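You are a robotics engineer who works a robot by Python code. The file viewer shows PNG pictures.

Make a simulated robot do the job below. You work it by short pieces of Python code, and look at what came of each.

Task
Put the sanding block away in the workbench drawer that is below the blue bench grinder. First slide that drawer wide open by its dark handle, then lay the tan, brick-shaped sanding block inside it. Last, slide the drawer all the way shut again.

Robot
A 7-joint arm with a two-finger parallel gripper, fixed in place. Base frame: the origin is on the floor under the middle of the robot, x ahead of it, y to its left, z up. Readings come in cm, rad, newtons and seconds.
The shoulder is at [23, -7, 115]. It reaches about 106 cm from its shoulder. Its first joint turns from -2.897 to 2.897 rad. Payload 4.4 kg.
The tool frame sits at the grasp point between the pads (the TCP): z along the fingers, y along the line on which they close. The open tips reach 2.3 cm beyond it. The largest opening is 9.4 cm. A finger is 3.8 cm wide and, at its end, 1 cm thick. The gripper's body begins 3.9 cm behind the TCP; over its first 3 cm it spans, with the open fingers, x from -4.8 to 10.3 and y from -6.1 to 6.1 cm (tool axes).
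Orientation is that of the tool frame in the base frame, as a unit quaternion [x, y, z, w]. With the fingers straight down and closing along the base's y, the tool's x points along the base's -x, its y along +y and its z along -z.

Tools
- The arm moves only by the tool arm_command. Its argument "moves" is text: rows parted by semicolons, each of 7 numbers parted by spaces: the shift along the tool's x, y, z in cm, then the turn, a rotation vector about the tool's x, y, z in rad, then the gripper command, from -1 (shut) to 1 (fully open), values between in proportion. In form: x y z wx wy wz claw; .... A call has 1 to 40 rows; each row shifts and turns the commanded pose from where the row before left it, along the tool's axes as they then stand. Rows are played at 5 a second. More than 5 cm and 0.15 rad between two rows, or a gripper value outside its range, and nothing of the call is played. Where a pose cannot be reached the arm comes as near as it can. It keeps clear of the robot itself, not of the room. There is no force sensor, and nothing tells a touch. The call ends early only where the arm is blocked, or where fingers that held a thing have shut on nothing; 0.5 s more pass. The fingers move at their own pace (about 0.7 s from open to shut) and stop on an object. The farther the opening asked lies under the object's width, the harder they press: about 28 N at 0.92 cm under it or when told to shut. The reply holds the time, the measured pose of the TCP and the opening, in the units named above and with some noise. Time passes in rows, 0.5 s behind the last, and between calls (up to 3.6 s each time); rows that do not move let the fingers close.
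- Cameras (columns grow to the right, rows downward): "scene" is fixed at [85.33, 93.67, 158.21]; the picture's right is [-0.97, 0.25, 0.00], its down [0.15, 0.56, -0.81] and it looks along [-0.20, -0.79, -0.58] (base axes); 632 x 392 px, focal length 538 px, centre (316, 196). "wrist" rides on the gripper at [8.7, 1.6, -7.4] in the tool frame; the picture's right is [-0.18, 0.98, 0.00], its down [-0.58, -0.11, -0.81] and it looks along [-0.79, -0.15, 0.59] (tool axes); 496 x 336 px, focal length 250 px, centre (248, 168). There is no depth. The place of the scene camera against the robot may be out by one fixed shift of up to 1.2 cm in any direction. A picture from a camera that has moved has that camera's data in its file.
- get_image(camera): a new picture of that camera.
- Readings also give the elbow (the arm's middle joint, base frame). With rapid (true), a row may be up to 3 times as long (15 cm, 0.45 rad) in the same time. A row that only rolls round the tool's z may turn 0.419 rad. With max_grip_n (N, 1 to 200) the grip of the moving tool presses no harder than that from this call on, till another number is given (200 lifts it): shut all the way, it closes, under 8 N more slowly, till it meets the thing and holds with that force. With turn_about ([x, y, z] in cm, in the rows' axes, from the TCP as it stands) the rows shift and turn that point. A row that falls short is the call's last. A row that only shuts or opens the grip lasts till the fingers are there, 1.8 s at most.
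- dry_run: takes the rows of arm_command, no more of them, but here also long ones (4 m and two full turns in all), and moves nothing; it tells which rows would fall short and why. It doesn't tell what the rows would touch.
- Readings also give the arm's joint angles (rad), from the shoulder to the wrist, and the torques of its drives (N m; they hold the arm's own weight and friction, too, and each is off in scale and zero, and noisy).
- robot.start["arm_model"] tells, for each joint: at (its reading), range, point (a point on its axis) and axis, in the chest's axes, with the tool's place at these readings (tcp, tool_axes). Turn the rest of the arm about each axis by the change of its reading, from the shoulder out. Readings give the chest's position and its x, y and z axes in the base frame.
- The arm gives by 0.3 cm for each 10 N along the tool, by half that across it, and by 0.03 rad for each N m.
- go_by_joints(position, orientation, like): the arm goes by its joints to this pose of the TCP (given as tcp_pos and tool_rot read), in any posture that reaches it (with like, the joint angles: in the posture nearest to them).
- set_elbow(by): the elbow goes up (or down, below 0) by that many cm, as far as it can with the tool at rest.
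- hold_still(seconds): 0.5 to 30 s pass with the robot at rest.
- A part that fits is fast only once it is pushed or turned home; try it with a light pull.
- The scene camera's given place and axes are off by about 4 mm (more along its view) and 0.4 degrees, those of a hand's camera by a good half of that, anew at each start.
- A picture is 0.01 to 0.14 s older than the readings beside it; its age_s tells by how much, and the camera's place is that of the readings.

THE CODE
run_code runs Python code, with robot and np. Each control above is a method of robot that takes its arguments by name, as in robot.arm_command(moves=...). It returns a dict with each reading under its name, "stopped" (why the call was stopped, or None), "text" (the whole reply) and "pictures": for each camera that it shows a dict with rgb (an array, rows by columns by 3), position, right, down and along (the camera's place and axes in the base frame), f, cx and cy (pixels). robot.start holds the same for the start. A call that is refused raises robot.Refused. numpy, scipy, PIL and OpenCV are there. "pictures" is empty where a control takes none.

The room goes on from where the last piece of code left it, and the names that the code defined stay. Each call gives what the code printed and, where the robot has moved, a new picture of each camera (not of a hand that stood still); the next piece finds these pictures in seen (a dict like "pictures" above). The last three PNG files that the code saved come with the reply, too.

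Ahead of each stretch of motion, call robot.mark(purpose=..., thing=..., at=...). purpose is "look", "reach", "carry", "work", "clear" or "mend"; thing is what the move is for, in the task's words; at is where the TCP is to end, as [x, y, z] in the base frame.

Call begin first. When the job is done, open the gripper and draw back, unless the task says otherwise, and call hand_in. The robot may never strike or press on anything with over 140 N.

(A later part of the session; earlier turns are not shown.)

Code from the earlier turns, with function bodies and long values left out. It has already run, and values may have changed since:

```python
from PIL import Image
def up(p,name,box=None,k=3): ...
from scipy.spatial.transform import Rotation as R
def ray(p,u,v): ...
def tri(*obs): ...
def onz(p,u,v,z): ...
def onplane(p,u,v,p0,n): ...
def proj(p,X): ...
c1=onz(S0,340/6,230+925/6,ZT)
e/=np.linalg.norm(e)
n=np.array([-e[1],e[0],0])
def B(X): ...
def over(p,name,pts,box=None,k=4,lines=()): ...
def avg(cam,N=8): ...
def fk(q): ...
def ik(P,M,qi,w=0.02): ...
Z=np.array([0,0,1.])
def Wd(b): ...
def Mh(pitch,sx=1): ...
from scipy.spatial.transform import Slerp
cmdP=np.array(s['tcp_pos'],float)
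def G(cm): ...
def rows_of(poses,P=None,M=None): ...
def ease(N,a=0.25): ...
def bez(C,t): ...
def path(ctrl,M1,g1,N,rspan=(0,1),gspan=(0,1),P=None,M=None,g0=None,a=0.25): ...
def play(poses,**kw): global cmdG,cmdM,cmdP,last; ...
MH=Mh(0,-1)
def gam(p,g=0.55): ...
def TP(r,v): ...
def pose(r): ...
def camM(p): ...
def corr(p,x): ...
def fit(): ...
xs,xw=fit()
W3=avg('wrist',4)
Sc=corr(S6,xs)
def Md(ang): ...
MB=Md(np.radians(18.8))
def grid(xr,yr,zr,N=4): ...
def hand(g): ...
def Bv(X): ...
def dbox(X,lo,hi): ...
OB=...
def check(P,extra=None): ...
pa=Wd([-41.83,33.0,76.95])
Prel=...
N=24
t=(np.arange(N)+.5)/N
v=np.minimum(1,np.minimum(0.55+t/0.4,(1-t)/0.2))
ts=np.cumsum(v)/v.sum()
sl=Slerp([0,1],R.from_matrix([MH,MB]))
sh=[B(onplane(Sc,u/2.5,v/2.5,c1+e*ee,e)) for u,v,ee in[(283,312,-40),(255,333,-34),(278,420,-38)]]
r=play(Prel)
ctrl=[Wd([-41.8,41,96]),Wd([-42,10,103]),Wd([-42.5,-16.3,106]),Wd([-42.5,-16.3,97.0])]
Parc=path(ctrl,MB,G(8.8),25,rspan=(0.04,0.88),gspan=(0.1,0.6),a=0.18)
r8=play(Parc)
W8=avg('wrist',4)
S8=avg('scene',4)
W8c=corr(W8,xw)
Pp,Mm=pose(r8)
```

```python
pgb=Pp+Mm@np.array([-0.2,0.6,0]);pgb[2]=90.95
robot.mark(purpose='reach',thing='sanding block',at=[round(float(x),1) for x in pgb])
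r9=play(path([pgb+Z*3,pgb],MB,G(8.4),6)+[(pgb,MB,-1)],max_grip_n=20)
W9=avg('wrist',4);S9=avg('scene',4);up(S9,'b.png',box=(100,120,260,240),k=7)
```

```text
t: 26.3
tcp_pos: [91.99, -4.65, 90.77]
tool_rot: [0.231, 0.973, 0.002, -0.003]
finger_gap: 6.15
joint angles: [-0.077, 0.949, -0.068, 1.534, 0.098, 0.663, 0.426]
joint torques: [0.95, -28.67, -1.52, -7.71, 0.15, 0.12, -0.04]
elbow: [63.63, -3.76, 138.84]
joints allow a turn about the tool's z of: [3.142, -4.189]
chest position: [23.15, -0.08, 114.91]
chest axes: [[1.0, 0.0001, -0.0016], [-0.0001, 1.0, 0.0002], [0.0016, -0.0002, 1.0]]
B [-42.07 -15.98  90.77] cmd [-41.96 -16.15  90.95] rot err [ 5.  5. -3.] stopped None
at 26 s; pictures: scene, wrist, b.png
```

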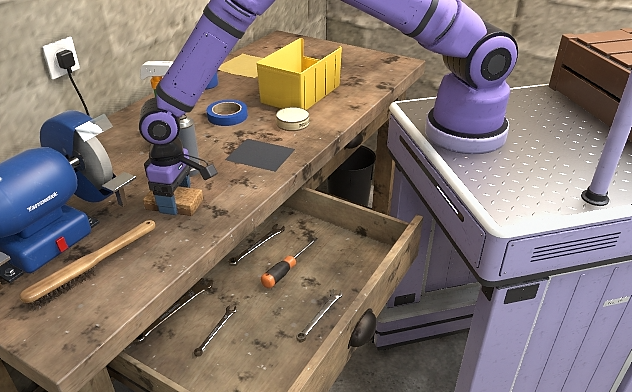

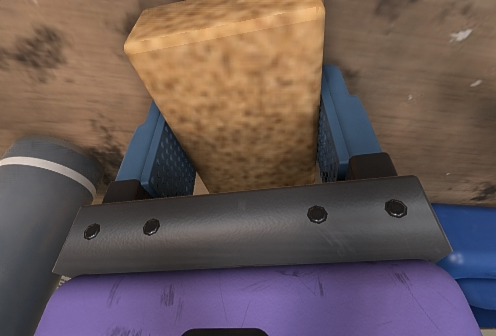

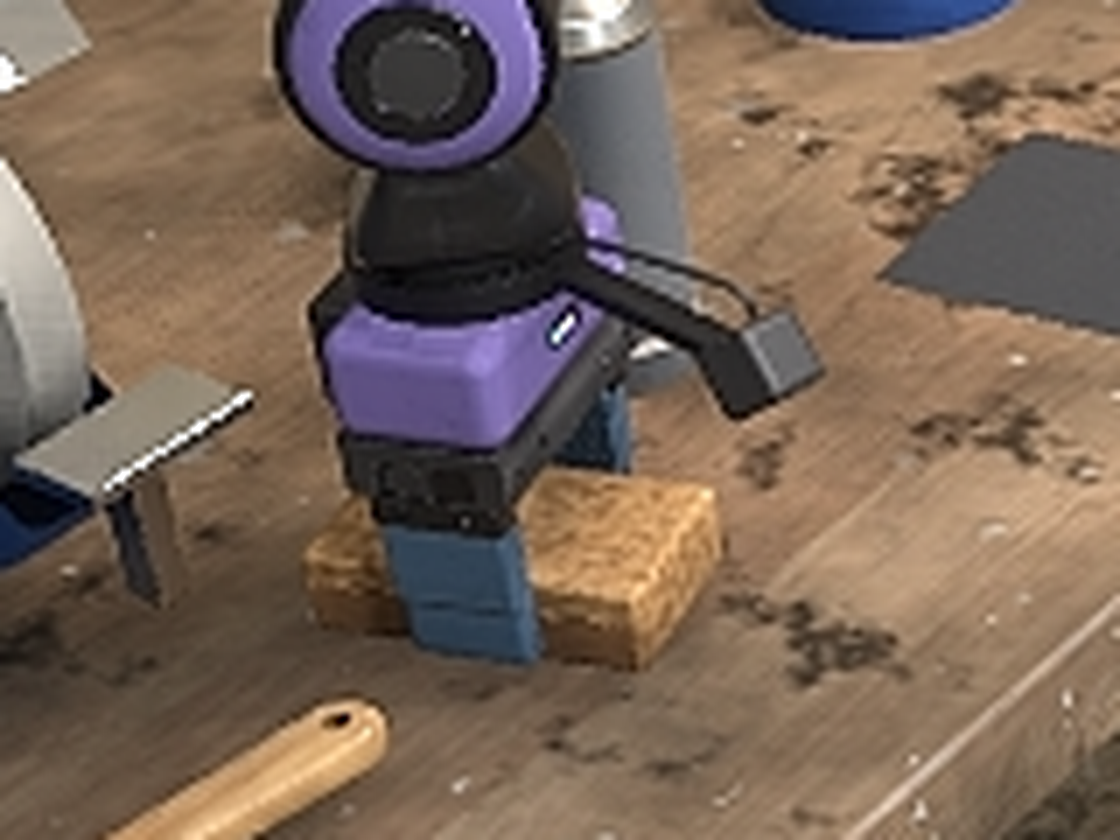

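```python
blk=grid((-5.6,5.6),(-3.1,3.1),(0,2.8))
OB['brush']=([-35,-18,88],[0,-12.5,91.5])
Pc=path([Wd([-42,-16,103]),Wd([-37,0,98]),Wd([-26,15,101]),Wd([-26,14.3,92]),Wd([-26,14.3,80])],MB,-1,20,a=0.22)
check(Pc,blk)
robot.mark(purpose='carry',thing='sanding block',at=[round(float(x),1) for x in Wd([-26,14.3,75.6])])
mn=min(dbox(Bv(p+np.vstack([hand(g),blk])@m.T),*OB[k]) for p,m,g in Pc[5:] for k in OB);print(mn)
assert mn>1.8
r10=play(Pc)
W10=avg('wrist',4);S10=avg('scene',4);up(W10,'a.png',k=3);up(S10,'b.png',box=(90,130,450,392),k=4)
up(S9,'c.png',box=(150,260,350,392),k=7)
```

```text
[-41.96 -16.14  91.38] -1.0 {'front': 36.2, 'handle': 39.6, 'bench': 0.7, 'can': 4.0, 'grinder': 2.2, 'brush': 3.3} cart 47.1 [-0.08  0.95 -0.07  1.53  0.09  0.67  0.43]
[-41.93 -16.    92.56] -1.0 {'front': 36.5, 'handle': 40.1, 'bench': 1.9, 'can': 4.1, 'grinder': 2.4, 'brush': 3.2} cart 47.2 [-0.08  0.93 -0.07  1.53  0.09  0.69  0.43]
[-41.76 -15.47  94.23] -1.0 {'front': 36.8, 'handle': 40.5, 'bench': 3.5, 'can': 4.4, 'grinder': 2.9, 'brush': 2.7} cart 47.1 [-0.09  0.9  -0.08  1.55  0.09  0.7   0.44]
[-41.3  -14.18  96.  ] -1.0 {'front': 36.6, 'handle': 40.3, 'bench': 5.3, 'can': 5.1, 'grinder': 3.8, 'brush': 2.4} cart 46.7 [-0.11  0.86 -0.08  1.57  0.09  0.72  0.46]
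[-40.39 -11.84  97.51] -1.0 {'front': 35.5, 'handle': 39.0, 'bench': 6.8, 'can': 6.8, 'grinder': 5.9, 'brush': 3.3} cart 46.0 [-0.15  0.83 -0.08  1.6   0.09  0.72  0.49]
[-39.14  -8.91  98.41] -1.0 {'front': 33.3, 'handle': 36.8, 'bench': 7.7, 'can': 9.1, 'grinder': 8.8, 'brush': 4.1} cart 45.0 [-0.2   0.8  -0.09  1.62  0.09  0.72  0.53]
[-37.64  -5.62  98.83] -1.0 {'front': 30.5, 'handle': 34.1, 'bench': 8.1, 'can': 12.2, 'grinder': 11.9, 'brush': 4.9} cart 43.9 [-0.26  0.78 -0.09  1.65  0.1   0.72  0.58]
[-35.96  -2.19  98.88] -1.0 {'front': 27.5, 'handle': 31.3, 'bench': 8.2, 'can': 15.8, 'grinder': 15.3, 'brush': 6.4} cart 42.7 [-0.31  0.78 -0.09  1.66  0.1   0.71  0.64]
[-34.19   1.19  98.6 ] -1.0 {'front': 24.5, 'handle': 28.6, 'bench': 7.9, 'can': 19.5, 'grinder': 18.7, 'brush': 8.6} cart 41.6 [-0.37  0.78 -0.09  1.66  0.1   0.7   0.7 ]
[-32.44   4.36  98.  ] -1.0 {'front': 21.5, 'handle': 26.1, 'bench': 7.3, 'can': 23.0, 'grinder': 21.9, 'brush': 11.2} cart 40.5 [-0.43  0.79 -0.09  1.65  0.1   0.7   0.75]
[-30.78   7.2   97.07] -1.0 {'front': 18.7, 'handle': 23.9, 'bench': 6.5, 'can': 26.3, 'grinder': 24.7, 'brush': 13.7} cart 39.5 [-0.48  0.82 -0.1   1.64  0.11  0.69  0.79]
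[-29.31   9.59  95.79] -1.0 {'front': 16.1, 'handle': 21.7, 'bench': 6.2, 'can': 29.1, 'grinder': 27.1, 'brush': 15.9} cart 38.6 [-0.52  0.84 -0.1   1.62  0.11  0.69  0.83]
[-28.08  11.49  94.11] -1.0 {'front': 13.6, 'handle': 19.5, 'bench': 6.5, 'can': 31.3, 'grinder': 29.0, 'brush': 17.7} cart 37.9 [-0.55  0.88 -0.1   1.59  0.12  0.67  0.86]
[-27.14  12.86  92.  ] -1.0 {'front': 11.2, 'handle': 17.4, 'bench': 7.0, 'can': 33.0, 'grinder': 30.3, 'brush': 19.1} cart 37.4 [-0.57  0.92 -0.09  1.57  0.12  0.66  0.88]
[-26.51  13.73  89.45] -1.0 {'front': 9.0, 'handle': 15.5, 'bench': 7.7, 'can': 34.1, 'grinder': 31.2, 'brush': 19.8} cart 37.2 [-0.59  0.97 -0.09  1.55  0.13  0.63  0.9 ]
[-26.15  14.16  86.45] -1.0 {'front': 7.6, 'handle': 14.0, 'bench': 8.2, 'can': 34.6, 'grinder': 31.7, 'brush': 20.2} cart 37.2 [-0.59  1.02 -0.09  1.53  0.13  0.6   0.9 ]
[-26.03  14.29  83.77] -1.0 {'front': 7.4, 'handle': 13.2, 'bench': 8.1, 'can': 34.8, 'grinder': 31.8, 'brush': 20.3} cart 37.2 [-0.59  1.07 -0.08  1.5   0.13  0.58  0.9 ]
[-26.    14.3   81.72] -1.0 {'front': 5.6, 'handle': 12.9, 'bench': 8.1, 'can': 34.8, 'grinder': 31.8, 'brush': 20.3} cart 37.2 [-0.59  1.1  -0.08  1.49  0.14  0.56  0.9 ]
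[-26.    14.3   80.43] -1.0 {'front': 4.5, 'handle': 12.1, 'bench': 8.1, 'can': 34.8, 'grinder': 31.8, 'brush': 20.3} cart 37.2 [-0.59  1.12 -0.08  1.48  0.14  0.55  0.9 ]
[-26.   14.3  80. ] -1.0 {'front': 4.2, 'handle': 11.8, 'bench': 8.1, 'can': 34.8, 'grinder': 31.8, 'brush': 20.3} cart 37.2 [-0.59  1.13 -0.08  1.47  0.14  0.54  0.9 ]
4.106568740568477
t: 30.6
tcp_pos: [82.07, 28.3, 79.82]
tool_rot: [0.231, 0.973, 0.001, -0.003]
finger_gap: 6.13
joint angles: [-0.59, 1.129, -0.079, 1.478, 0.148, 0.539, 0.894]
joint torques: [0.49, -31.09, -0.92, -6.46, 0.16, 0.05, 0.03]
elbow: [59.71, 17.17, 131.12]
joints allow a turn about the tool's z of: [2.793, -4.712]
chest position: [23.28, 0.09, 114.92]
chest axes: [[1.0, 0.0, -0.0016], [0.0, 1.0, -0.0005], [0.0016, 0.0005, 1.0]]
B [-25.97  14.43  79.82] cmd [-26.   14.3  80. ] rot err [ 3.  5. -3.] stopped None
at 31 s; pictures: scene, wrist, a.png, b.png, c.png
```

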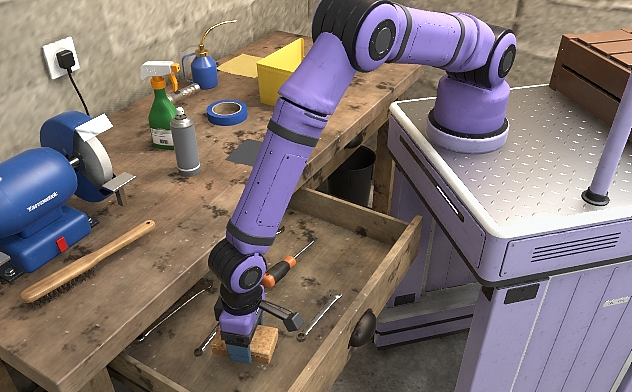

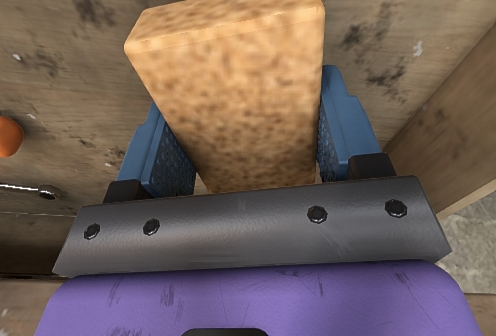

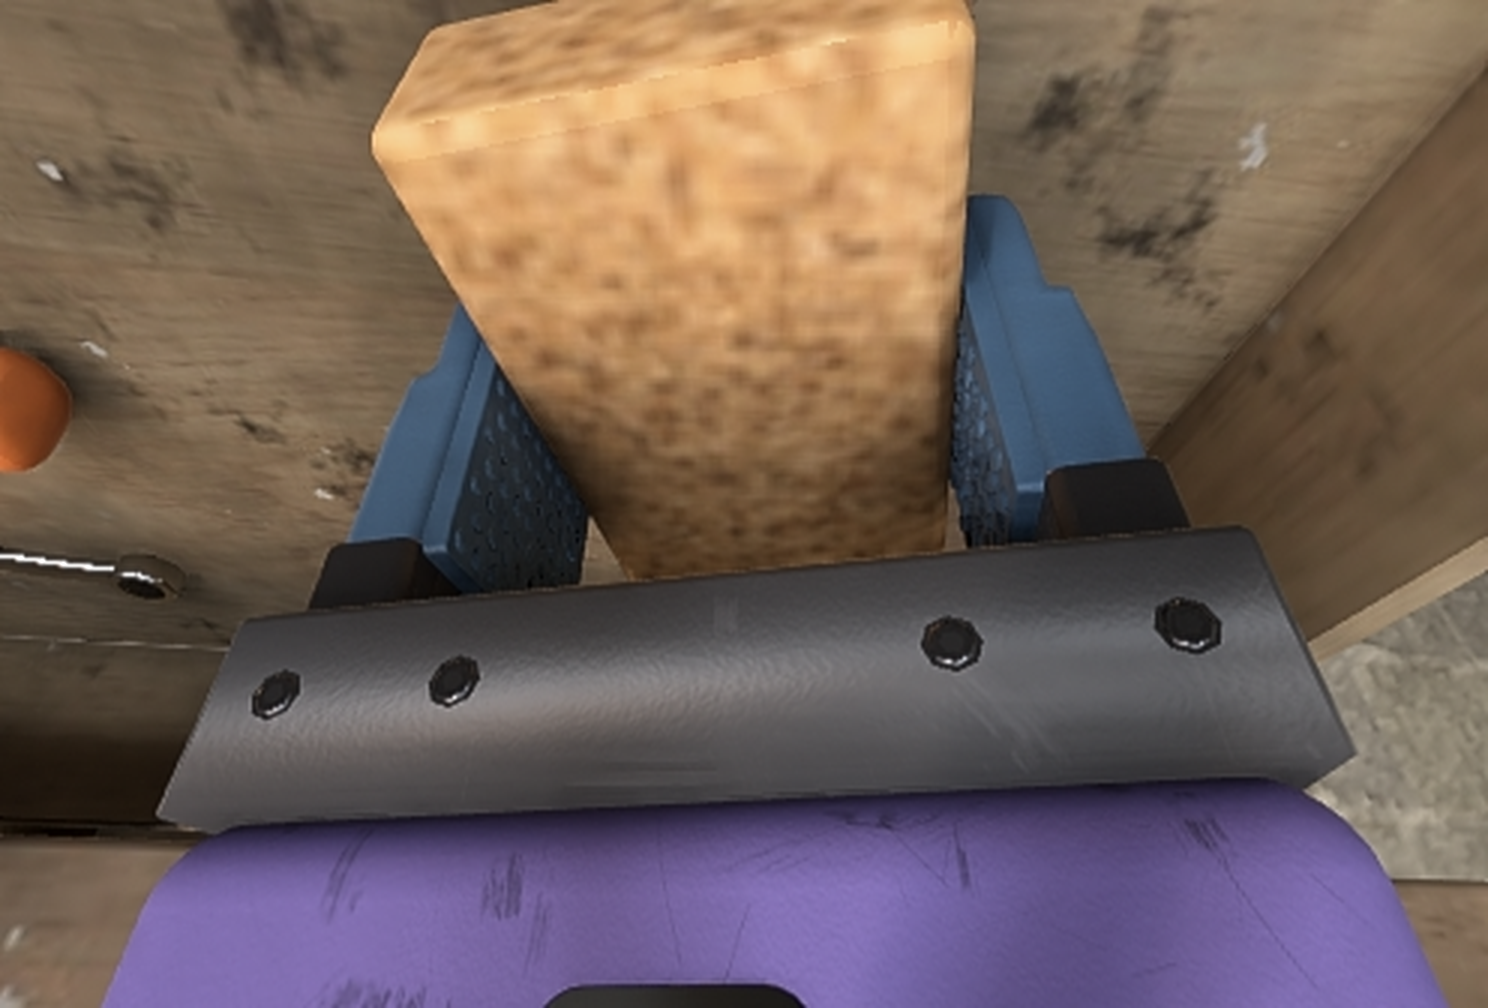

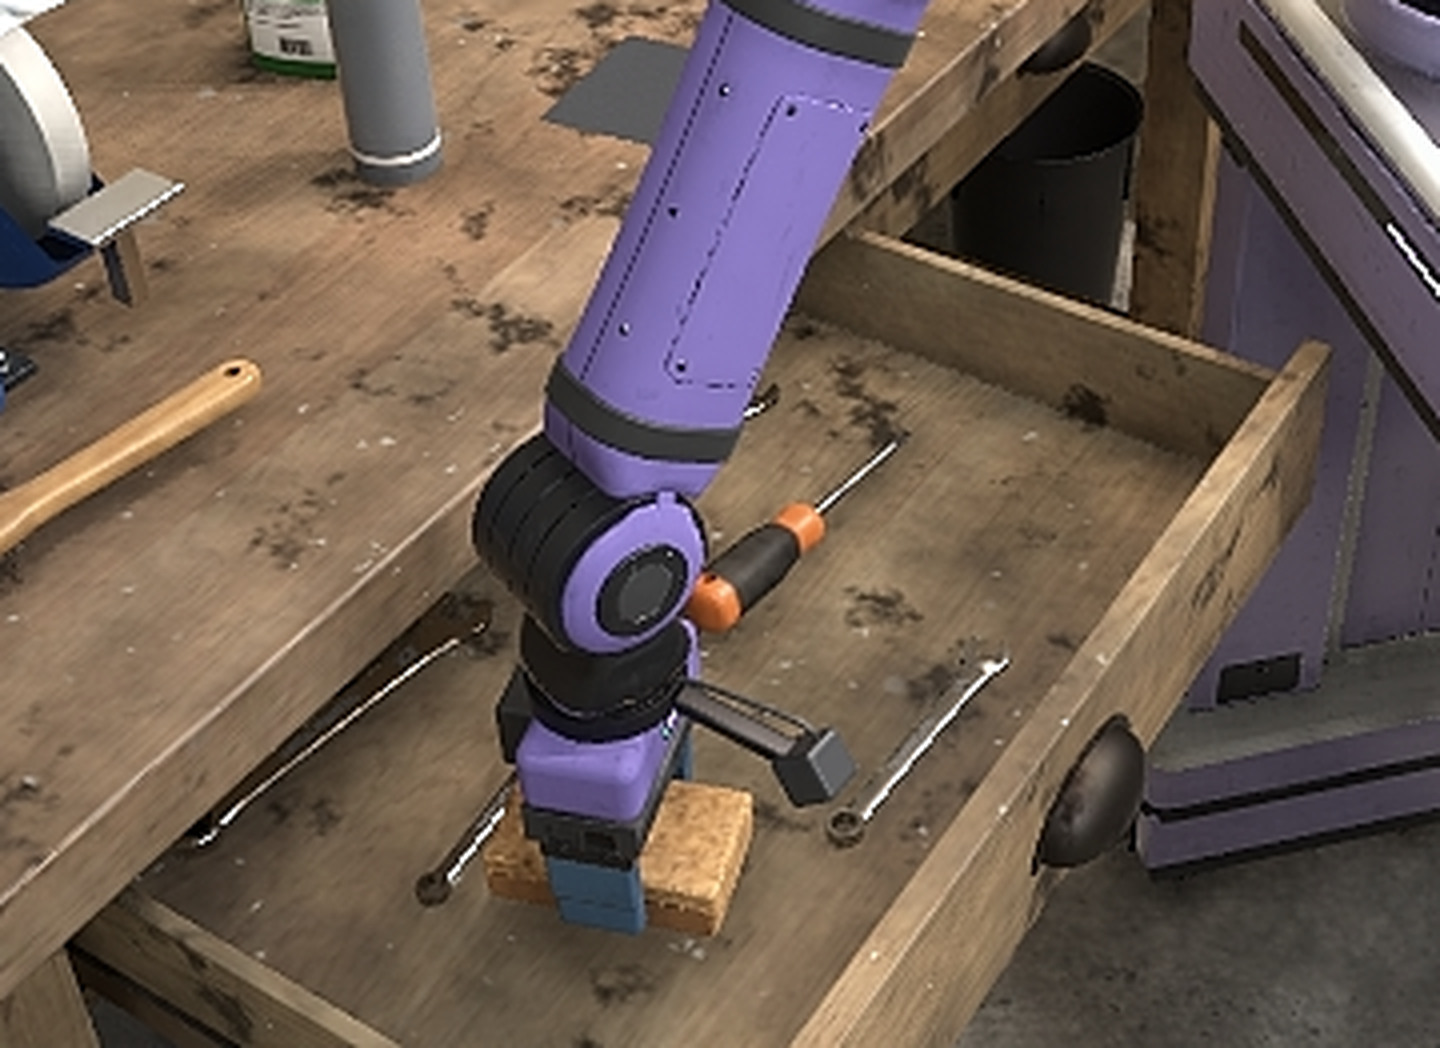

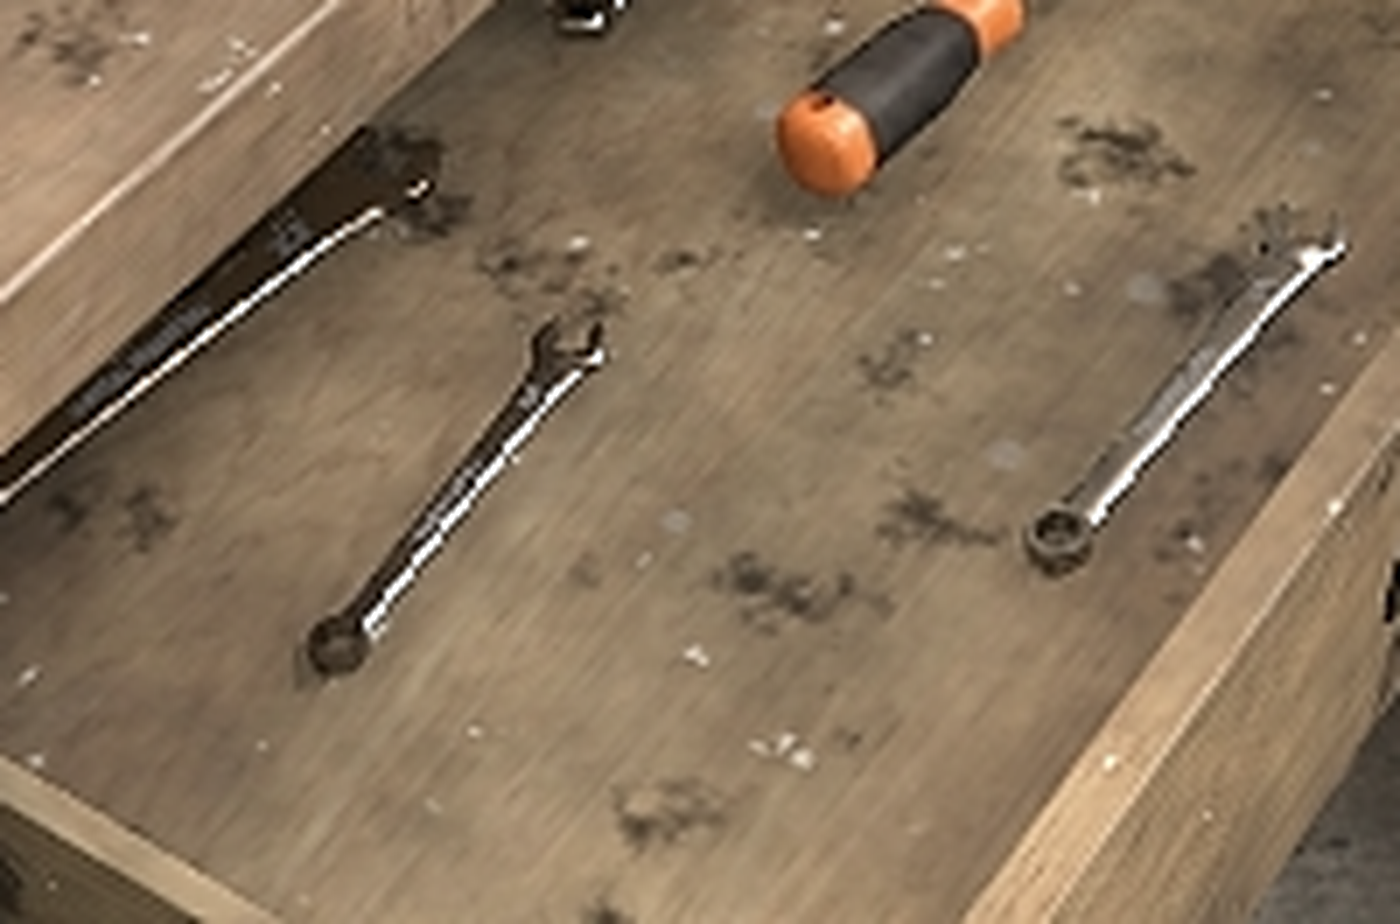

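```python
Wx=corr(W10,xw)
for a,b in[((50,171),(925,339)),((93,349),(812,234)),((323,494),(577,243)),((256,430),(685,259))]:
    X,er=tri((Wx,a[0]/3,a[1]/3),(Sc,150+b[0]/7,260+b[1]/7));print(B(X),er)
# bench height next to where the block lay
for a,b in[((698,518),(290,232)),((883,507),(150,235))]:
    X,er=tri((W8c,a[0]/3,a[1]/3),(Sc,100+b[0]/7,120+b[1]/7));print('bench',B(X),er)
X,er=tri((W8c,1301/3,76/3),(corr(W9,xw),461,36));print('bench',B(X),er)
```

```text
[-42.19  10.96  70.34] [0.0, 0.0]
[-43.49   5.84  71.09] [0.03, 0.03]
[-39.06  -0.1   71.36] [0.06, 0.06]
[-40.03   3.37  71.57] [0.13, 0.13]
bench [-43.   -23.55  96.09] [2.33, 2.33]
bench [-38.67 -23.28  97.15] [3.65, 3.65]
bench [-18.16 -18.84  70.32] [0.78, 0.78]
at 31 s; pictures: none, as the robot has not moved
```

```python
import cv2
def ortho(p,z,er,nr,res=0.1):
    E,N_=np.meshgrid(np.arange(*er,res),np.arange(*nr,res))
    X=np.array([c1[0],c1[1],z])+E[...,None]*e+N_[...,None]*n-p['position']
    d=X@p['along'];u=p['cx']+p['f']*(X@p['right'])/d-.5;v=p['cy']+p['f']*(X@p['down'])/d-.5
    return cv2.remap(np.asarray(p['rgb'],np.float32),u.astype(np.float32),v.astype(np.float32),cv2.INTER_CUBIC)
S9c=corr(S9,xs)
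A=np.hstack([ortho(Wx,72,(-50,-8),(-5,28),0.06),ortho(S9c,72,(-50,-8),(-5,28),0.06)]);Image.fromarray(np.clip(A*1.3,0,255).astype(np.uint8)).save('a.png')
def bp(a): g=a.mean(2);return cv2.GaussianBlur(g,(0,0),1.5)-cv2.GaussianBlur(g,(0,0),10)
def best(pa,pb,er,nr,zs):
    out=[]
    for z in zs:
        a=bp(ortho(pa,z,er,nr));b=bp(ortho(pb,z,er,nr));out.append(np.corrcoef(a.ravel(),b.ravel())[0,1])
    i=int(np.argmax(out));return round(zs[i],2),round(out[i],2)
print(best(Wx,S9c,(-19,-14.5),(8,17),np.arange(69,75,.1)),best(Wx,S9c,(-43,-37),(0,16),np.arange(69,75,.1)))
print('bench',best(W8c,corr(S10,xs),(-44,-37.5),(-30,-25),np.arange(86,90,.1)),best(W8c,corr(S10,xs),(-55,-49),(-19,-13),np.arange(86,90,.1)),best(corr(W9,xw),corr(S10,xs),(-55,-49),(-19,-13),np.arange(86,90,.1)),best(corr(W9,xw),W8c,(-55,-49),(-19,-13),np.arange(86,90,.1)))
```

```text
(np.float64(71.2), np.float64(0.09)) (np.float64(71.4), np.float64(0.34))
bench (np.float64(88.0), np.float64(0.64)) (np.float64(88.4), np.float64(0.45)) (np.float64(89.9), np.float64(0.25)) (np.float64(88.2), np.float64(0.19))
at 31 s; pictures: a.png
```

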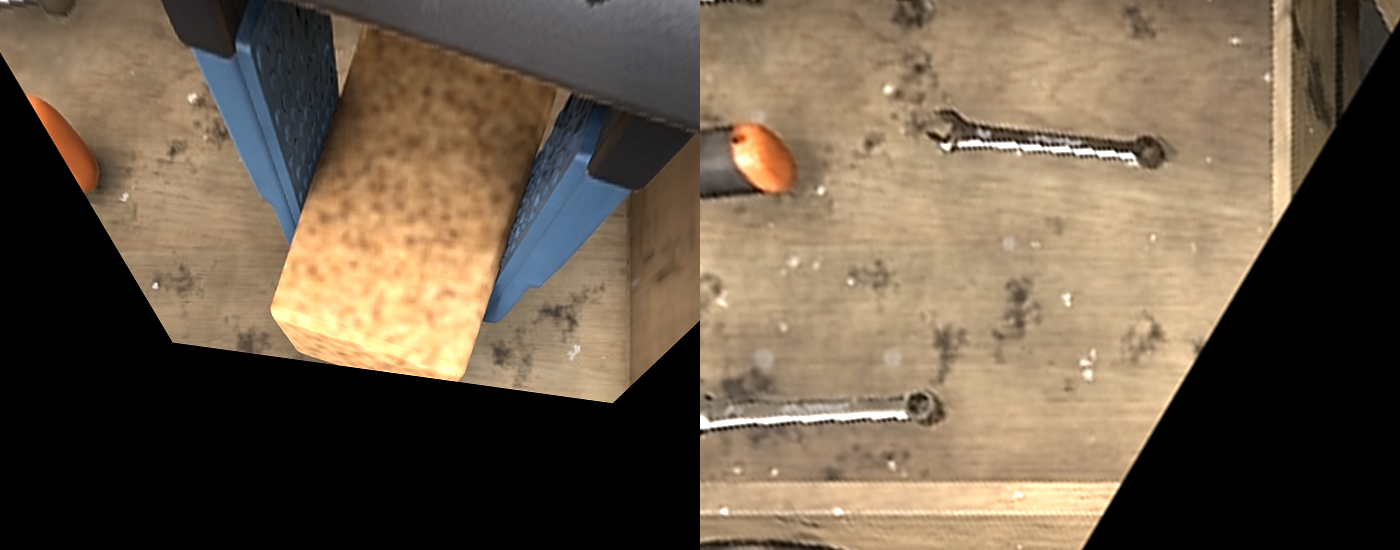

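```python
pp=Wd([-26,14.3,75.0])
robot.mark(purpose='carry',thing='sanding block',at=[round(float(x),1) for x in pp])
r11=play(path([pp],MB,-1,6,a=0.35))
W11=avg('wrist',4);Wy=corr(W11,xw)
A=np.hstack([ortho(Wx,72.1,(-50,-8),(-5,28),0.06),ortho(Wy,72.1,(-50,-8),(-5,28),0.06)]);Image.fromarray(np.clip(A*1.3,0,255).astype(np.uint8)).save('a.png')
print(best(Wx,Wy,(-18,-13.5),(13,18),np.arange(69,75,.05)))
up(W11,'b.png',k=3)
```

```text
t: 32.1
tcp_pos: [81.99, 28.17, 74.84]
tool_rot: [0.23, 0.973, 0.002, -0.002]
finger_gap: 6.13
joint angles: [-0.585, 1.22, -0.072, 1.426, 0.154, 0.499, 0.888]
joint torques: [-0.1, -29.84, -1.19, -6.1, 0.05, 0.16, 0.18]
elbow: [60.76, 17.84, 127.19]
joints allow a turn about the tool's z of: [2.793, -4.712]
chest position: [23.27, 0.09, 114.93]
chest axes: [[1.0, 0.0, -0.0015], [0.0, 1.0, -0.0005], [0.0015, 0.0005, 1.0]]
B [-26.11  14.4   74.84] cmd [-26.   14.3  75. ] rot err [ 5.  3. -1.] stopped None
(np.float64(72.1), np.float64(0.44))
at 32 s; pictures: scene, wrist, a.png, b.png
```

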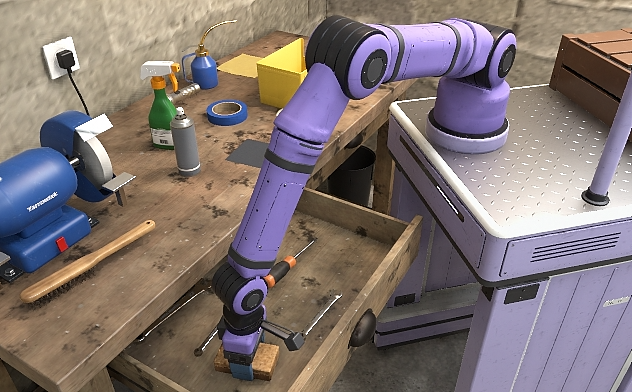

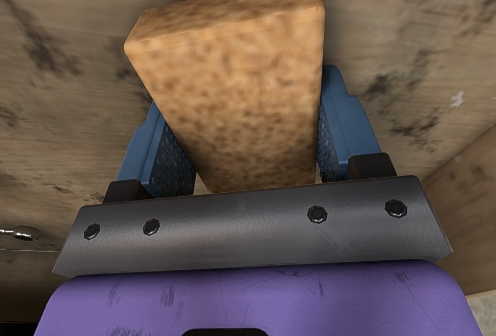

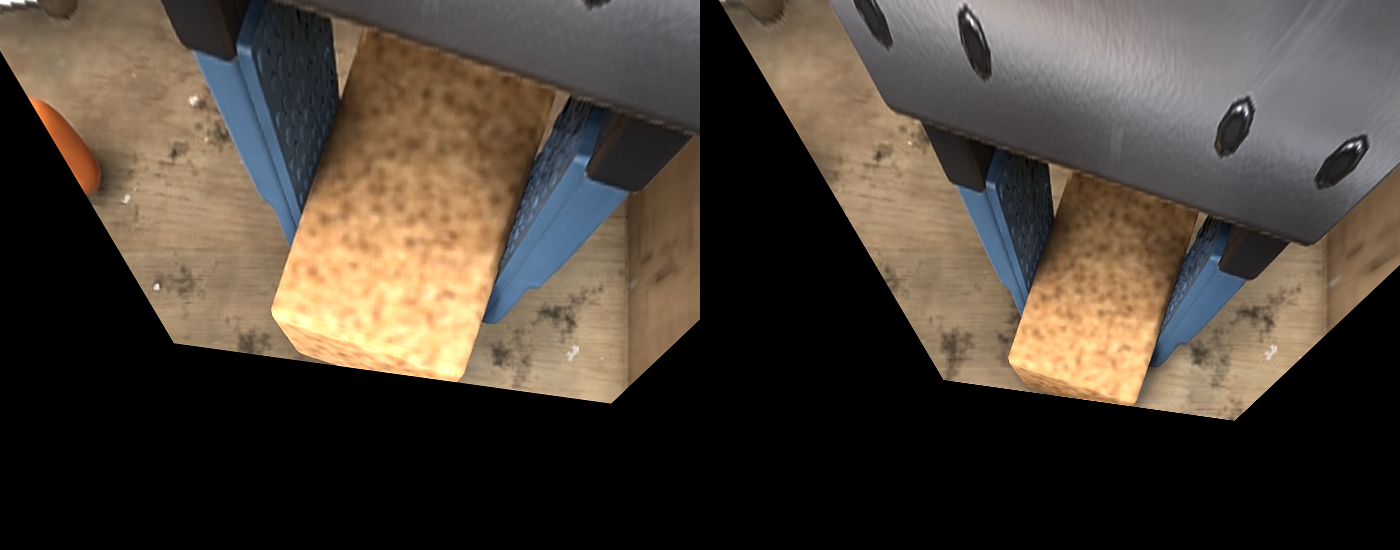

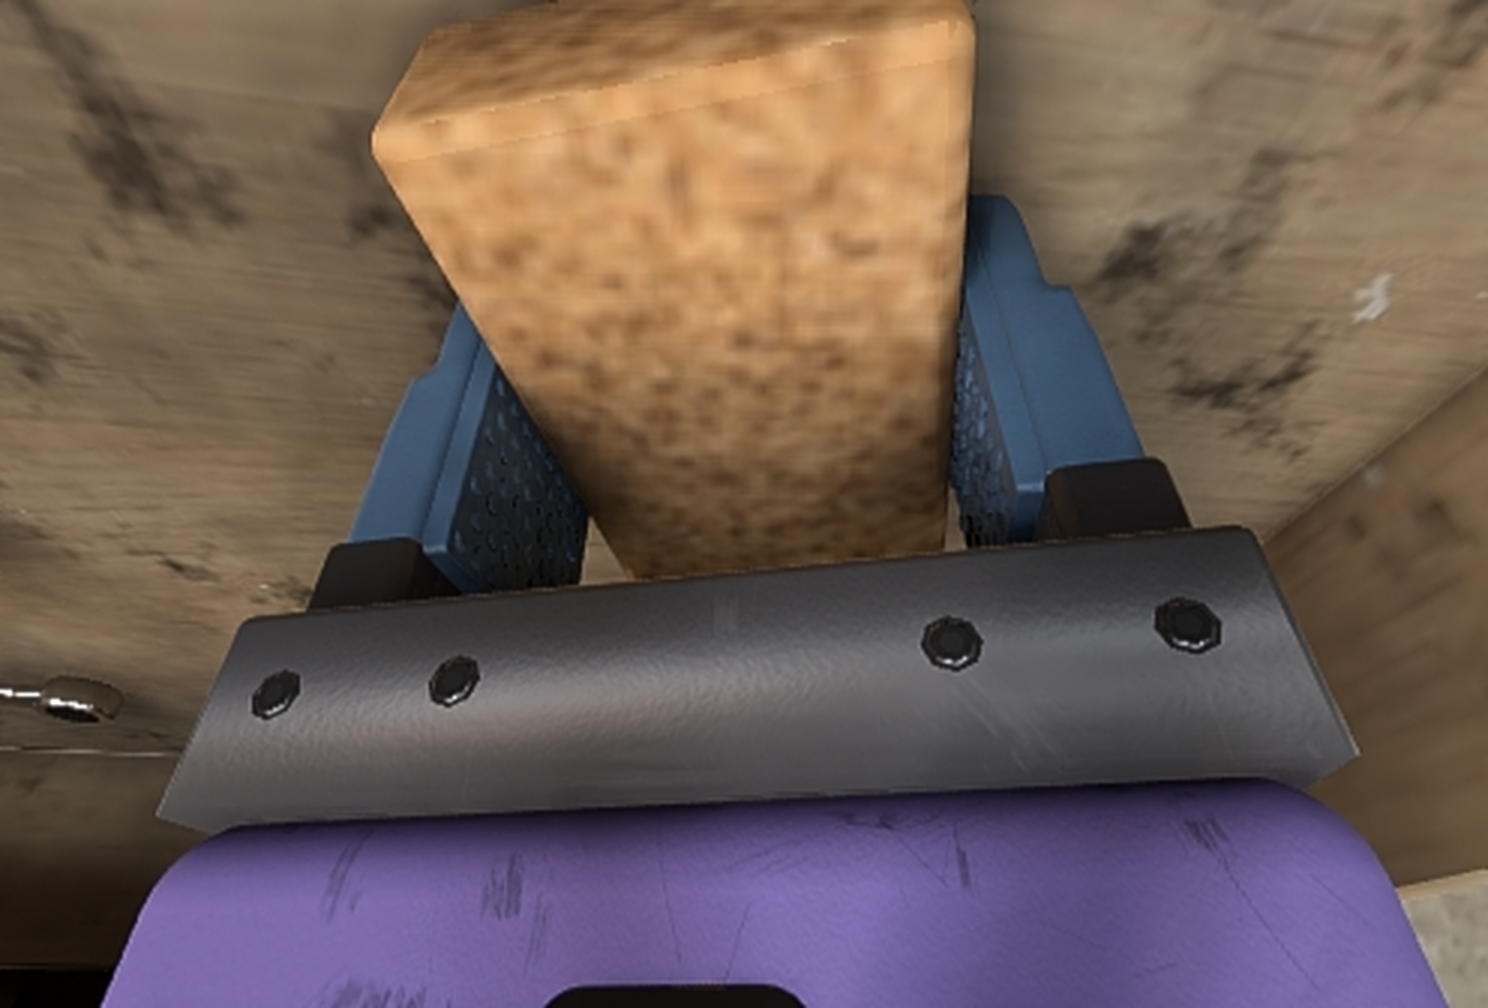

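```python
Prel2=[(pp,MB,G(8)),(pp,MB,G(8)),(pp,MB,G(8)),(pp+Z*0.8,MB,G(8)),(pp+Z*2.8,MB,G(8)),(pp+Z*5,MB,G(8))]
ctrl=[Wd([-26,14,98]),Wd([-38,33,97]),Wd([-41.8,42,87]),Wd([-41.8,40.5,76.5]),Wd([-41.8,36,76.95])]
Pb=path(ctrl,MH,G(5),23,rspan=(0.1,0.9),gspan=(0.2,0.7),P=Prel2[-1][0],M=MB,g0=G(8),a=0.15)
check(Prel2+Pb)
print(robot.dry_run(moves=rows_of(Prel2+Pb))['text'])
```

```text
[-26.   14.3  75. ] 0.7 {'front': 2.7, 'handle': 9.8, 'bench': 8.1, 'can': 35.0, 'grinder': 32.0, 'brush': 20.7} cart 37.2 [-0.59  1.22 -0.08  1.42  0.15  0.5   0.89]
[-26.   14.3  75. ] 0.7 {'front': 2.7, 'handle': 9.8, 'bench': 8.1, 'can': 35.0, 'grinder': 32.0, 'brush': 20.7} cart 37.2 [-0.59  1.22 -0.08  1.42  0.15  0.5   0.89]
[-26.   14.3  75. ] 0.7 {'front': 2.7, 'handle': 9.8, 'bench': 8.1, 'can': 35.0, 'grinder': 32.0, 'brush': 20.7} cart 37.2 [-0.59  1.22 -0.08  1.42  0.15  0.5   0.89]
[-26.   14.3  75.8] 0.7 {'front': 2.7, 'handle': 10.0, 'bench': 8.1, 'can': 35.0, 'grinder': 32.0, 'brush': 20.5} cart 37.2 [-0.59  1.21 -0.08  1.43  0.15  0.51  0.89]
[-26.   14.3  77.8] 0.7 {'front': 2.8, 'handle': 10.7, 'bench': 8.1, 'can': 34.8, 'grinder': 31.8, 'brush': 20.3} cart 37.2 [-0.59  1.17 -0.08  1.45  0.15  0.52  0.89]
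[-26.   14.3  80. ] 0.7 {'front': 4.2, 'handle': 11.8, 'bench': 8.1, 'can': 34.8, 'grinder': 31.8, 'brush': 20.3} cart 37.2 [-0.59  1.13 -0.08  1.47  0.15  0.54  0.89]
[-26.01  14.3   80.65] 0.7 {'front': 4.7, 'handle': 12.2, 'bench': 8.1, 'can': 34.8, 'grinder': 31.8, 'brush': 20.3} cart 37.2 [-0.59  1.12 -0.09  1.48  0.15  0.55  0.89]
[-26.1   14.42  82.5 ] 0.7 {'front': 6.2, 'handle': 13.4, 'bench': 8.2, 'can': 34.8, 'grinder': 31.9, 'brush': 20.4} cart 37.1 [-0.59  1.09 -0.09  1.5   0.15  0.56  0.89]
[-26.47  14.97  85.18] 0.7 {'front': 8.6, 'handle': 15.0, 'bench': 8.8, 'can': 35.1, 'grinder': 32.5, 'brush': 21.0} cart 36.5 [-0.6   1.03 -0.09  1.54  0.14  0.58  0.9 ]
[-27.35  16.34  88.11] 0.7 {'front': 8.7, 'handle': 16.0, 'bench': 11.1, 'can': 35.9, 'grinder': 33.9, 'brush': 22.4} cart 34.8 [-0.65  0.97 -0.12  1.58  0.12  0.6   0.92]
[-28.54  18.24  90.24] 0.7 {'front': 7.9, 'handle': 15.8, 'bench': 14.2, 'can': 37.3, 'grinder': 35.9, 'brush': 24.7} cart 32.3 [-0.76  0.94 -0.2   1.62  0.05  0.65  0.97]
[-29.92  20.5   91.64] 0.68 {'front': 7.0, 'handle': 15.0, 'bench': 16.6, 'can': 39.2, 'grinder': 38.5, 'brush': 27.6} cart 29.6 [-0.86  0.91 -0.27  1.66 -0.02  0.7   1.02]
[-31.4   22.96  92.39] 0.61 {'front': 6.2, 'handle': 13.3, 'bench': 19.1, 'can': 41.4, 'grinder': 41.3, 'brush': 30.7} cart 26.6 [-0.97  0.91 -0.32  1.69 -0.09  0.74  1.07]
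[-32.92  25.5   92.55] 0.55 {'front': 5.8, 'handle': 11.6, 'bench': 21.6, 'can': 43.4, 'grinder': 44.3, 'brush': 33.3} cart 23.6 [-1.07  0.91 -0.37  1.72 -0.15  0.78  1.11]
[-34.4   28.    92.22] 0.48 {'front': 5.2, 'handle': 9.9, 'bench': 24.0, 'can': 45.4, 'grinder': 47.2, 'brush': 35.8} cart 20.7 [-1.16  0.94 -0.41  1.74 -0.21  0.82  1.15]
[-35.79  30.37  91.45] 0.42 {'front': 4.7, 'handle': 8.3, 'bench': 26.3, 'can': 47.4, 'grinder': 49.5, 'brush': 38.2} cart 18.1 [-1.25  0.97 -0.43  1.75 -0.26  0.86  1.19]
[-37.07  32.54  90.34] 0.35 {'front': 4.3, 'handle': 6.9, 'bench': 28.4, 'can': 49.3, 'grinder': 51.8, 'brush': 40.5} cart 15.7 [-1.32  1.01 -0.45  1.75 -0.31  0.91  1.21]
[-38.19  34.44  88.94] 0.29 {'front': 4.3, 'handle': 6.0, 'bench': 30.3, 'can': 51.2, 'grinder': 53.8, 'brush': 42.6} cart 13.7 [-1.39  1.07 -0.46  1.75 -0.35  0.96  1.23]
[-39.16  36.02  87.35] 0.22 {'front': 4.7, 'handle': 5.2, 'bench': 32.0, 'can': 52.8, 'grinder': 55.6, 'brush': 44.4} cart 12.0 [-1.44  1.12 -0.47  1.73 -0.38  1.01  1.24]
[-39.96  37.26  85.64] 0.16 {'front': 5.4, 'handle': 4.4, 'bench': 33.4, 'can': 54.2, 'grinder': 57.1, 'brush': 45.9} cart 10.5 [-1.49  1.19 -0.47  1.71 -0.42  1.06  1.24]
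[-40.59  38.14  83.88] 0.09 {'front': 5.5, 'handle': 4.2, 'bench': 34.6, 'can': 55.3, 'grinder': 58.3, 'brush': 47.1} cart 9.3 [-1.53  1.25 -0.48  1.68 -0.46  1.11  1.24]
[-41.07  38.65  82.16] 0.06 {'front': 5.5, 'handle': 4.0, 'bench': 35.4, 'can': 56.2, 'grinder': 59.1, 'brush': 48.0} cart 8.4 [-1.56  1.32 -0.48  1.65 -0.5   1.15  1.23]
[-41.4   38.8   80.55] 0.06 {'front': 5.6, 'handle': 3.9, 'bench': 35.9, 'can': 56.7, 'grinder': 59.7, 'brush': 48.5} cart 7.7 [-1.59  1.38 -0.49  1.63 -0.55  1.2   1.21]
[-41.62  38.62  79.14] 0.06 {'front': 5.6, 'handle': 3.7, 'bench': 36.1, 'can': 56.8, 'grinder': 60.0, 'brush': 48.8} cart 7.0 [-1.61  1.45 -0.5   1.6  -0.59  1.23  1.18]
[-41.74  38.12  78.01] 0.06 {'front': 5.5, 'handle': 3.1, 'bench': 36.0, 'can': 56.6, 'grinder': 60.0, 'brush': 48.8} cart 6.4 [-1.63  1.5  -0.51  1.59 -0.64  1.26  1.16]
[-41.79  37.34  77.25] 0.06 {'front': 4.8, 'handle': 2.3, 'bench': 35.4, 'can': 56.0, 'grinder': 59.5, 'brush': 48.3} cart 6.2 [-1.63  1.53 -0.52  1.58 -0.67  1.26  1.16]
[-41.8   36.64  76.98] 0.06 {'front': 4.1, 'handle': 1.7, 'bench': 34.7, 'can': 55.3, 'grinder': 58.8, 'brush': 47.6} cart 6.3 [-1.63  1.54 -0.52  1.59 -0.67  1.24  1.16]
[-41.8   36.16  76.94] 0.06 {'front': 3.7, 'handle': 1.3, 'bench': 34.2, 'can': 54.9, 'grinder': 58.3, 'brush': 47.2} cart 6.4 [-1.62  1.54 -0.52  1.59 -0.67  1.24  1.16]
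[-41.8   36.    76.95] 0.06 {'front': 3.5, 'handle': 1.2, 'bench': 34.1, 'can': 54.7, 'grinder': 58.2, 'brush': 47.0} cart 6.5 [-1.62  1.54 -0.52  1.6  -0.67  1.23  1.16]
every row is in reach
at 32 s; pictures: scene, wrist
```

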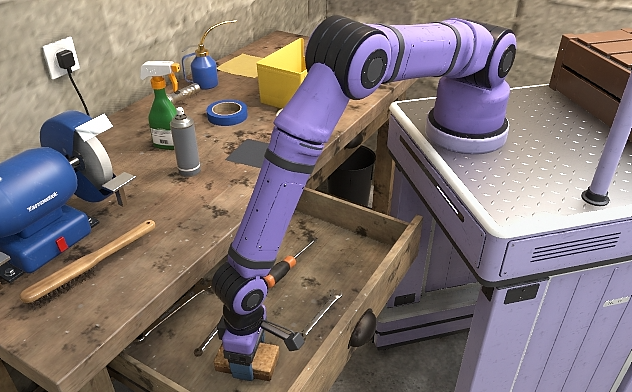

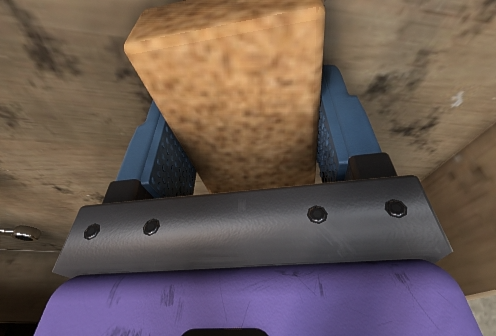

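```python
robot.mark(purpose='clear',thing='sanding block',at=[round(float(x),1) for x in Prel2[-1][0]])
r=play(Prel2,max_grip_n=200)
assert r['stopped'] is None and r['finger_gap']>7.5
ctrl=[Wd([-26,14,98]),Wd([-38,33,97]),Wd([-41.8,42.5,87]),Wd([-41.8,41.5,76.0]),Wd([-41.83,34,77.0])]
Pb=path(ctrl,MH,G(5),24,rspan=(0.1,0.88),gspan=(0.2,0.7),a=0.15)
robot.mark(purpose='reach',thing='dark handle of the drawer',at=[round(float(x),1) for x in Wd([-41.83,32.7,77])])
r12=play(Pb)
W12=avg('wrist',3);S12=avg('scene',3);up(S12,'a.png',box=(90,130,450,392),k=4)
Wz=corr(W12,xw);over(gam(Wz),'b.png',[Wd([-46.12-.25,-5.6+35.8,75.41+.1]),Wd([-36.58-.25,-5.6+35.8,75.1+.1])],box=(130,0,380,220),k=4)
```

```text
t: 33.9
tcp_pos: [82.14, 28.17, 79.99]
tool_rot: [0.231, 0.973, 0.002, -0.003]
finger_gap: 8.04
joint angles: [-0.588, 1.129, -0.08, 1.478, 0.152, 0.539, 0.89]
joint torques: [0.55, -30.68, -1.0, -6.79, 0.07, 0.11, 0.1]
elbow: [59.54, 17.28, 131.12]
joints allow a turn about the tool's z of: [2.793, -4.712]
chest position: [23.28, 0.09, 114.93]
chest axes: [[1.0, 0.0, -0.0015], [0.0, 1.0, -0.0004], [0.0015, 0.0004, 1.0]]
B [-26.01  14.29  79.99] cmd [-26.   14.3  80. ] rot err [ 5.  5. -3.] stopped None
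t: 39.2
tcp_pos: [57.04, 31.14, 76.98]
tool_rot: [-0.268, 0.656, -0.653, 0.268]
finger_gap: 5.07
joint angles: [-1.597, 1.536, -0.522, 1.62, -0.702, 1.208, 1.187]
joint torques: [-0.19, -26.81, -10.43, -0.35, -0.34, 1.19, 0.1]
elbow: [23.88, 39.88, 113.3]
joints allow a turn about the tool's z of: [1.396, -4.538]
chest position: [23.02, 0.17, 114.92]
chest axes: [[1.0, 0.0, -0.001], [0.0, 1.0, -0.0009], [0.001, 0.0009, 1.0]]
B [-41.77  34.05  76.98] cmd [-41.83  34.    77.  ] rot err [ 4.  2. -2.] stopped None
at 39 s; pictures: scene, wrist, a.png, b.png
```

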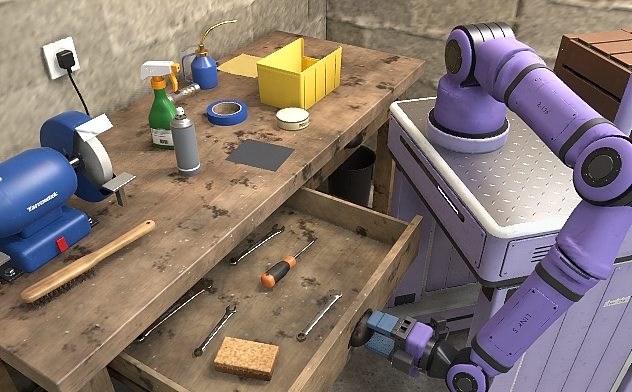

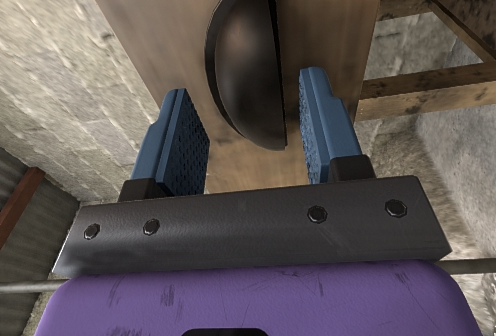

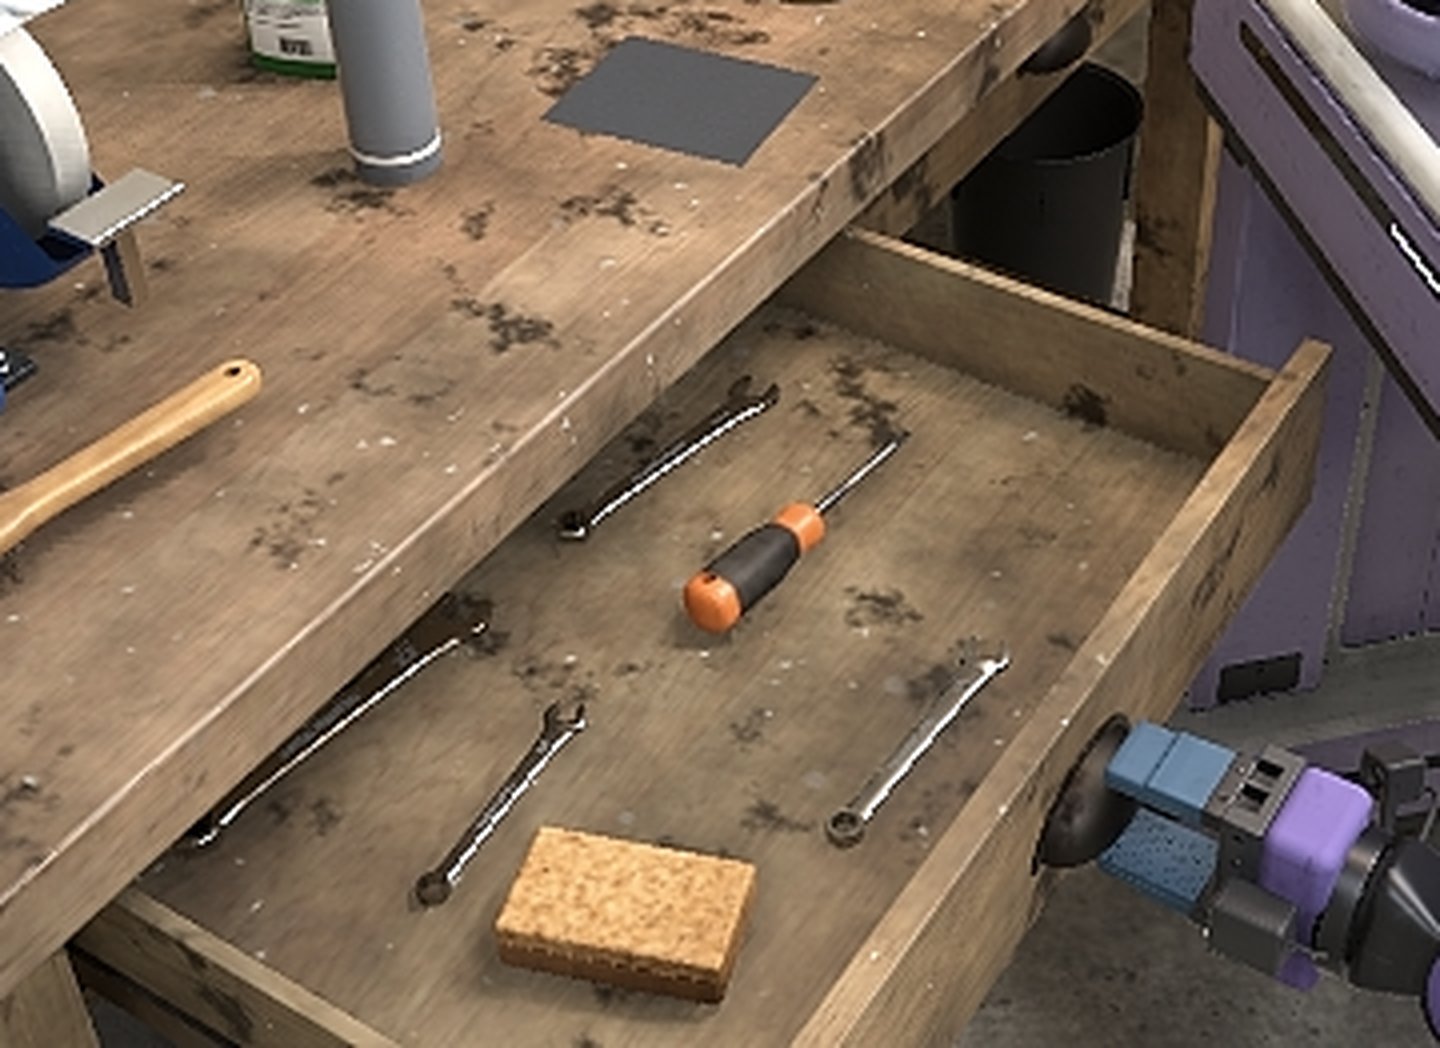

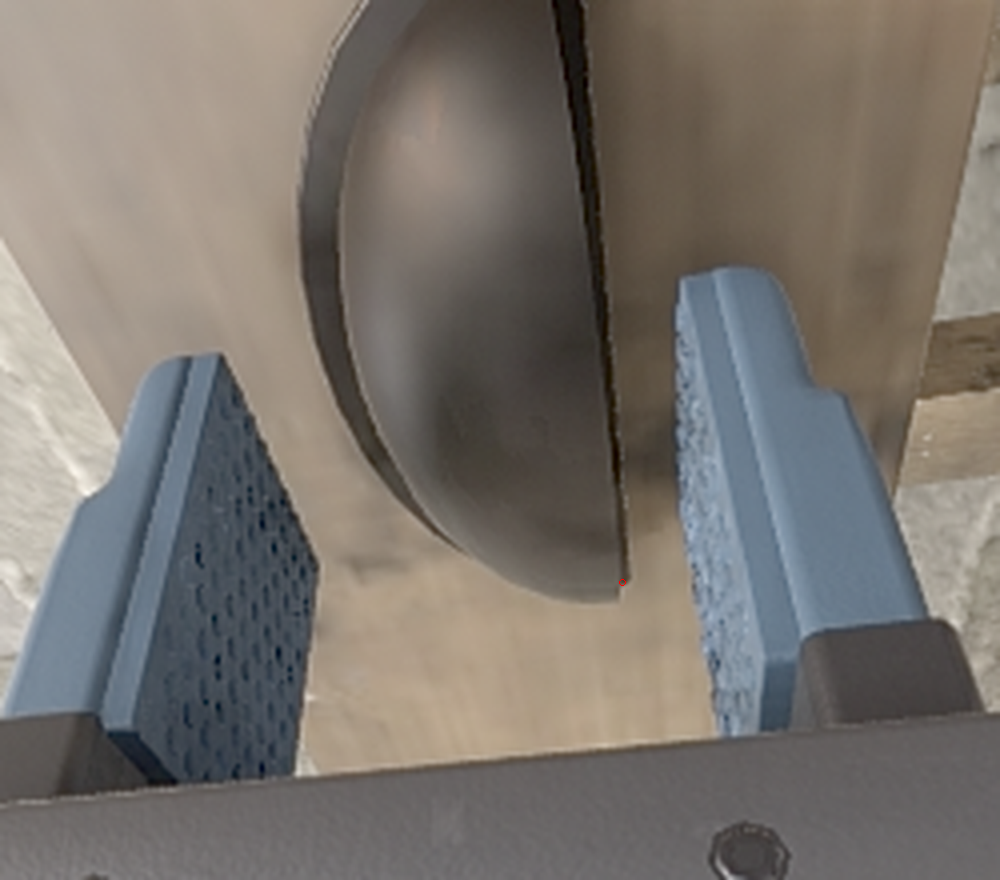

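```python
pg=Wd([-41.83,32.65,76.97])
robot.mark(purpose='reach',thing='dark handle of the drawer',at=[round(float(x),1) for x in pg])
r13=play(path([pg],MH,G(3.9),3)+[(pg,MH,-1)])
assert 3.0<r13['finger_gap']<3.7
pe=Wd([-41.6,-3.85,76.85])
robot.mark(purpose='work',thing='drawer below the bench grinder, slid shut',at=[round(float(x),1) for x in pe])
v=np.r_[np.linspace(.15,1,6),np.ones(11),np.linspace(.92,.1,10)];ts=np.cumsum(v)/v.sum()
r14=play([(pg+(pe-pg)*t,MH,-1) for t in ts])
W14=avg('wrist',4);S14=avg('scene',4)
Image.fromarray(np.hstack([gam(W3)['rgb'],gam(W14)['rgb']]).astype(np.uint8)).resize((1587,538),Image.LANCZOS).save('a.png')
```

```text
t: 40.6
tcp_pos: [57.84, 30.24, 76.9]
tool_rot: [-0.268, 0.655, -0.654, 0.268]
finger_gap: 3.34
joint angles: [-1.587, 1.539, -0.531, 1.635, -0.712, 1.183, 1.196]
joint torques: [0.69, -25.12, -12.11, -0.4, -0.35, 1.04, 0.04]
elbow: [24.54, 40.05, 112.94]
joints allow a turn about the tool's z of: [1.396, -4.538]
chest position: [23.01, 0.17, 114.92]
chest axes: [[1.0, 0.0, -0.0009], [0.0, 1.0, -0.0009], [0.0009, 0.0009, 1.0]]
B [-41.84  32.84  76.9 ] cmd [-41.83  32.65  76.97] rot err [ 1.  1. -2.] stopped None
t: 46.3
tcp_pos: [83.02, 4.98, 76.95]
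tool_rot: [0.269, -0.653, 0.655, -0.27]
finger_gap: 3.34
joint angles: [-1.197, 1.777, -0.883, 1.662, -1.011, 0.66, 1.389]
joint torques: [8.09, -19.26, -17.89, 3.85, -0.13, -0.16, -0.18]
elbow: [42.66, 34.0, 102.89]
joints allow a turn about the tool's z of: [0.873, -4.538]
chest position: [22.98, 0.19, 114.93]
chest axes: [[1.0, 0.0002, -0.0007], [-0.0002, 1.0, -0.001], [0.0007, 0.001, 1.0]]
B [-41.68  -2.82  76.95] cmd [-41.6   -3.85  76.85] rot err [-2. -2.  2.] stopped None
at 46 s; pictures: scene, wrist, a.png
```

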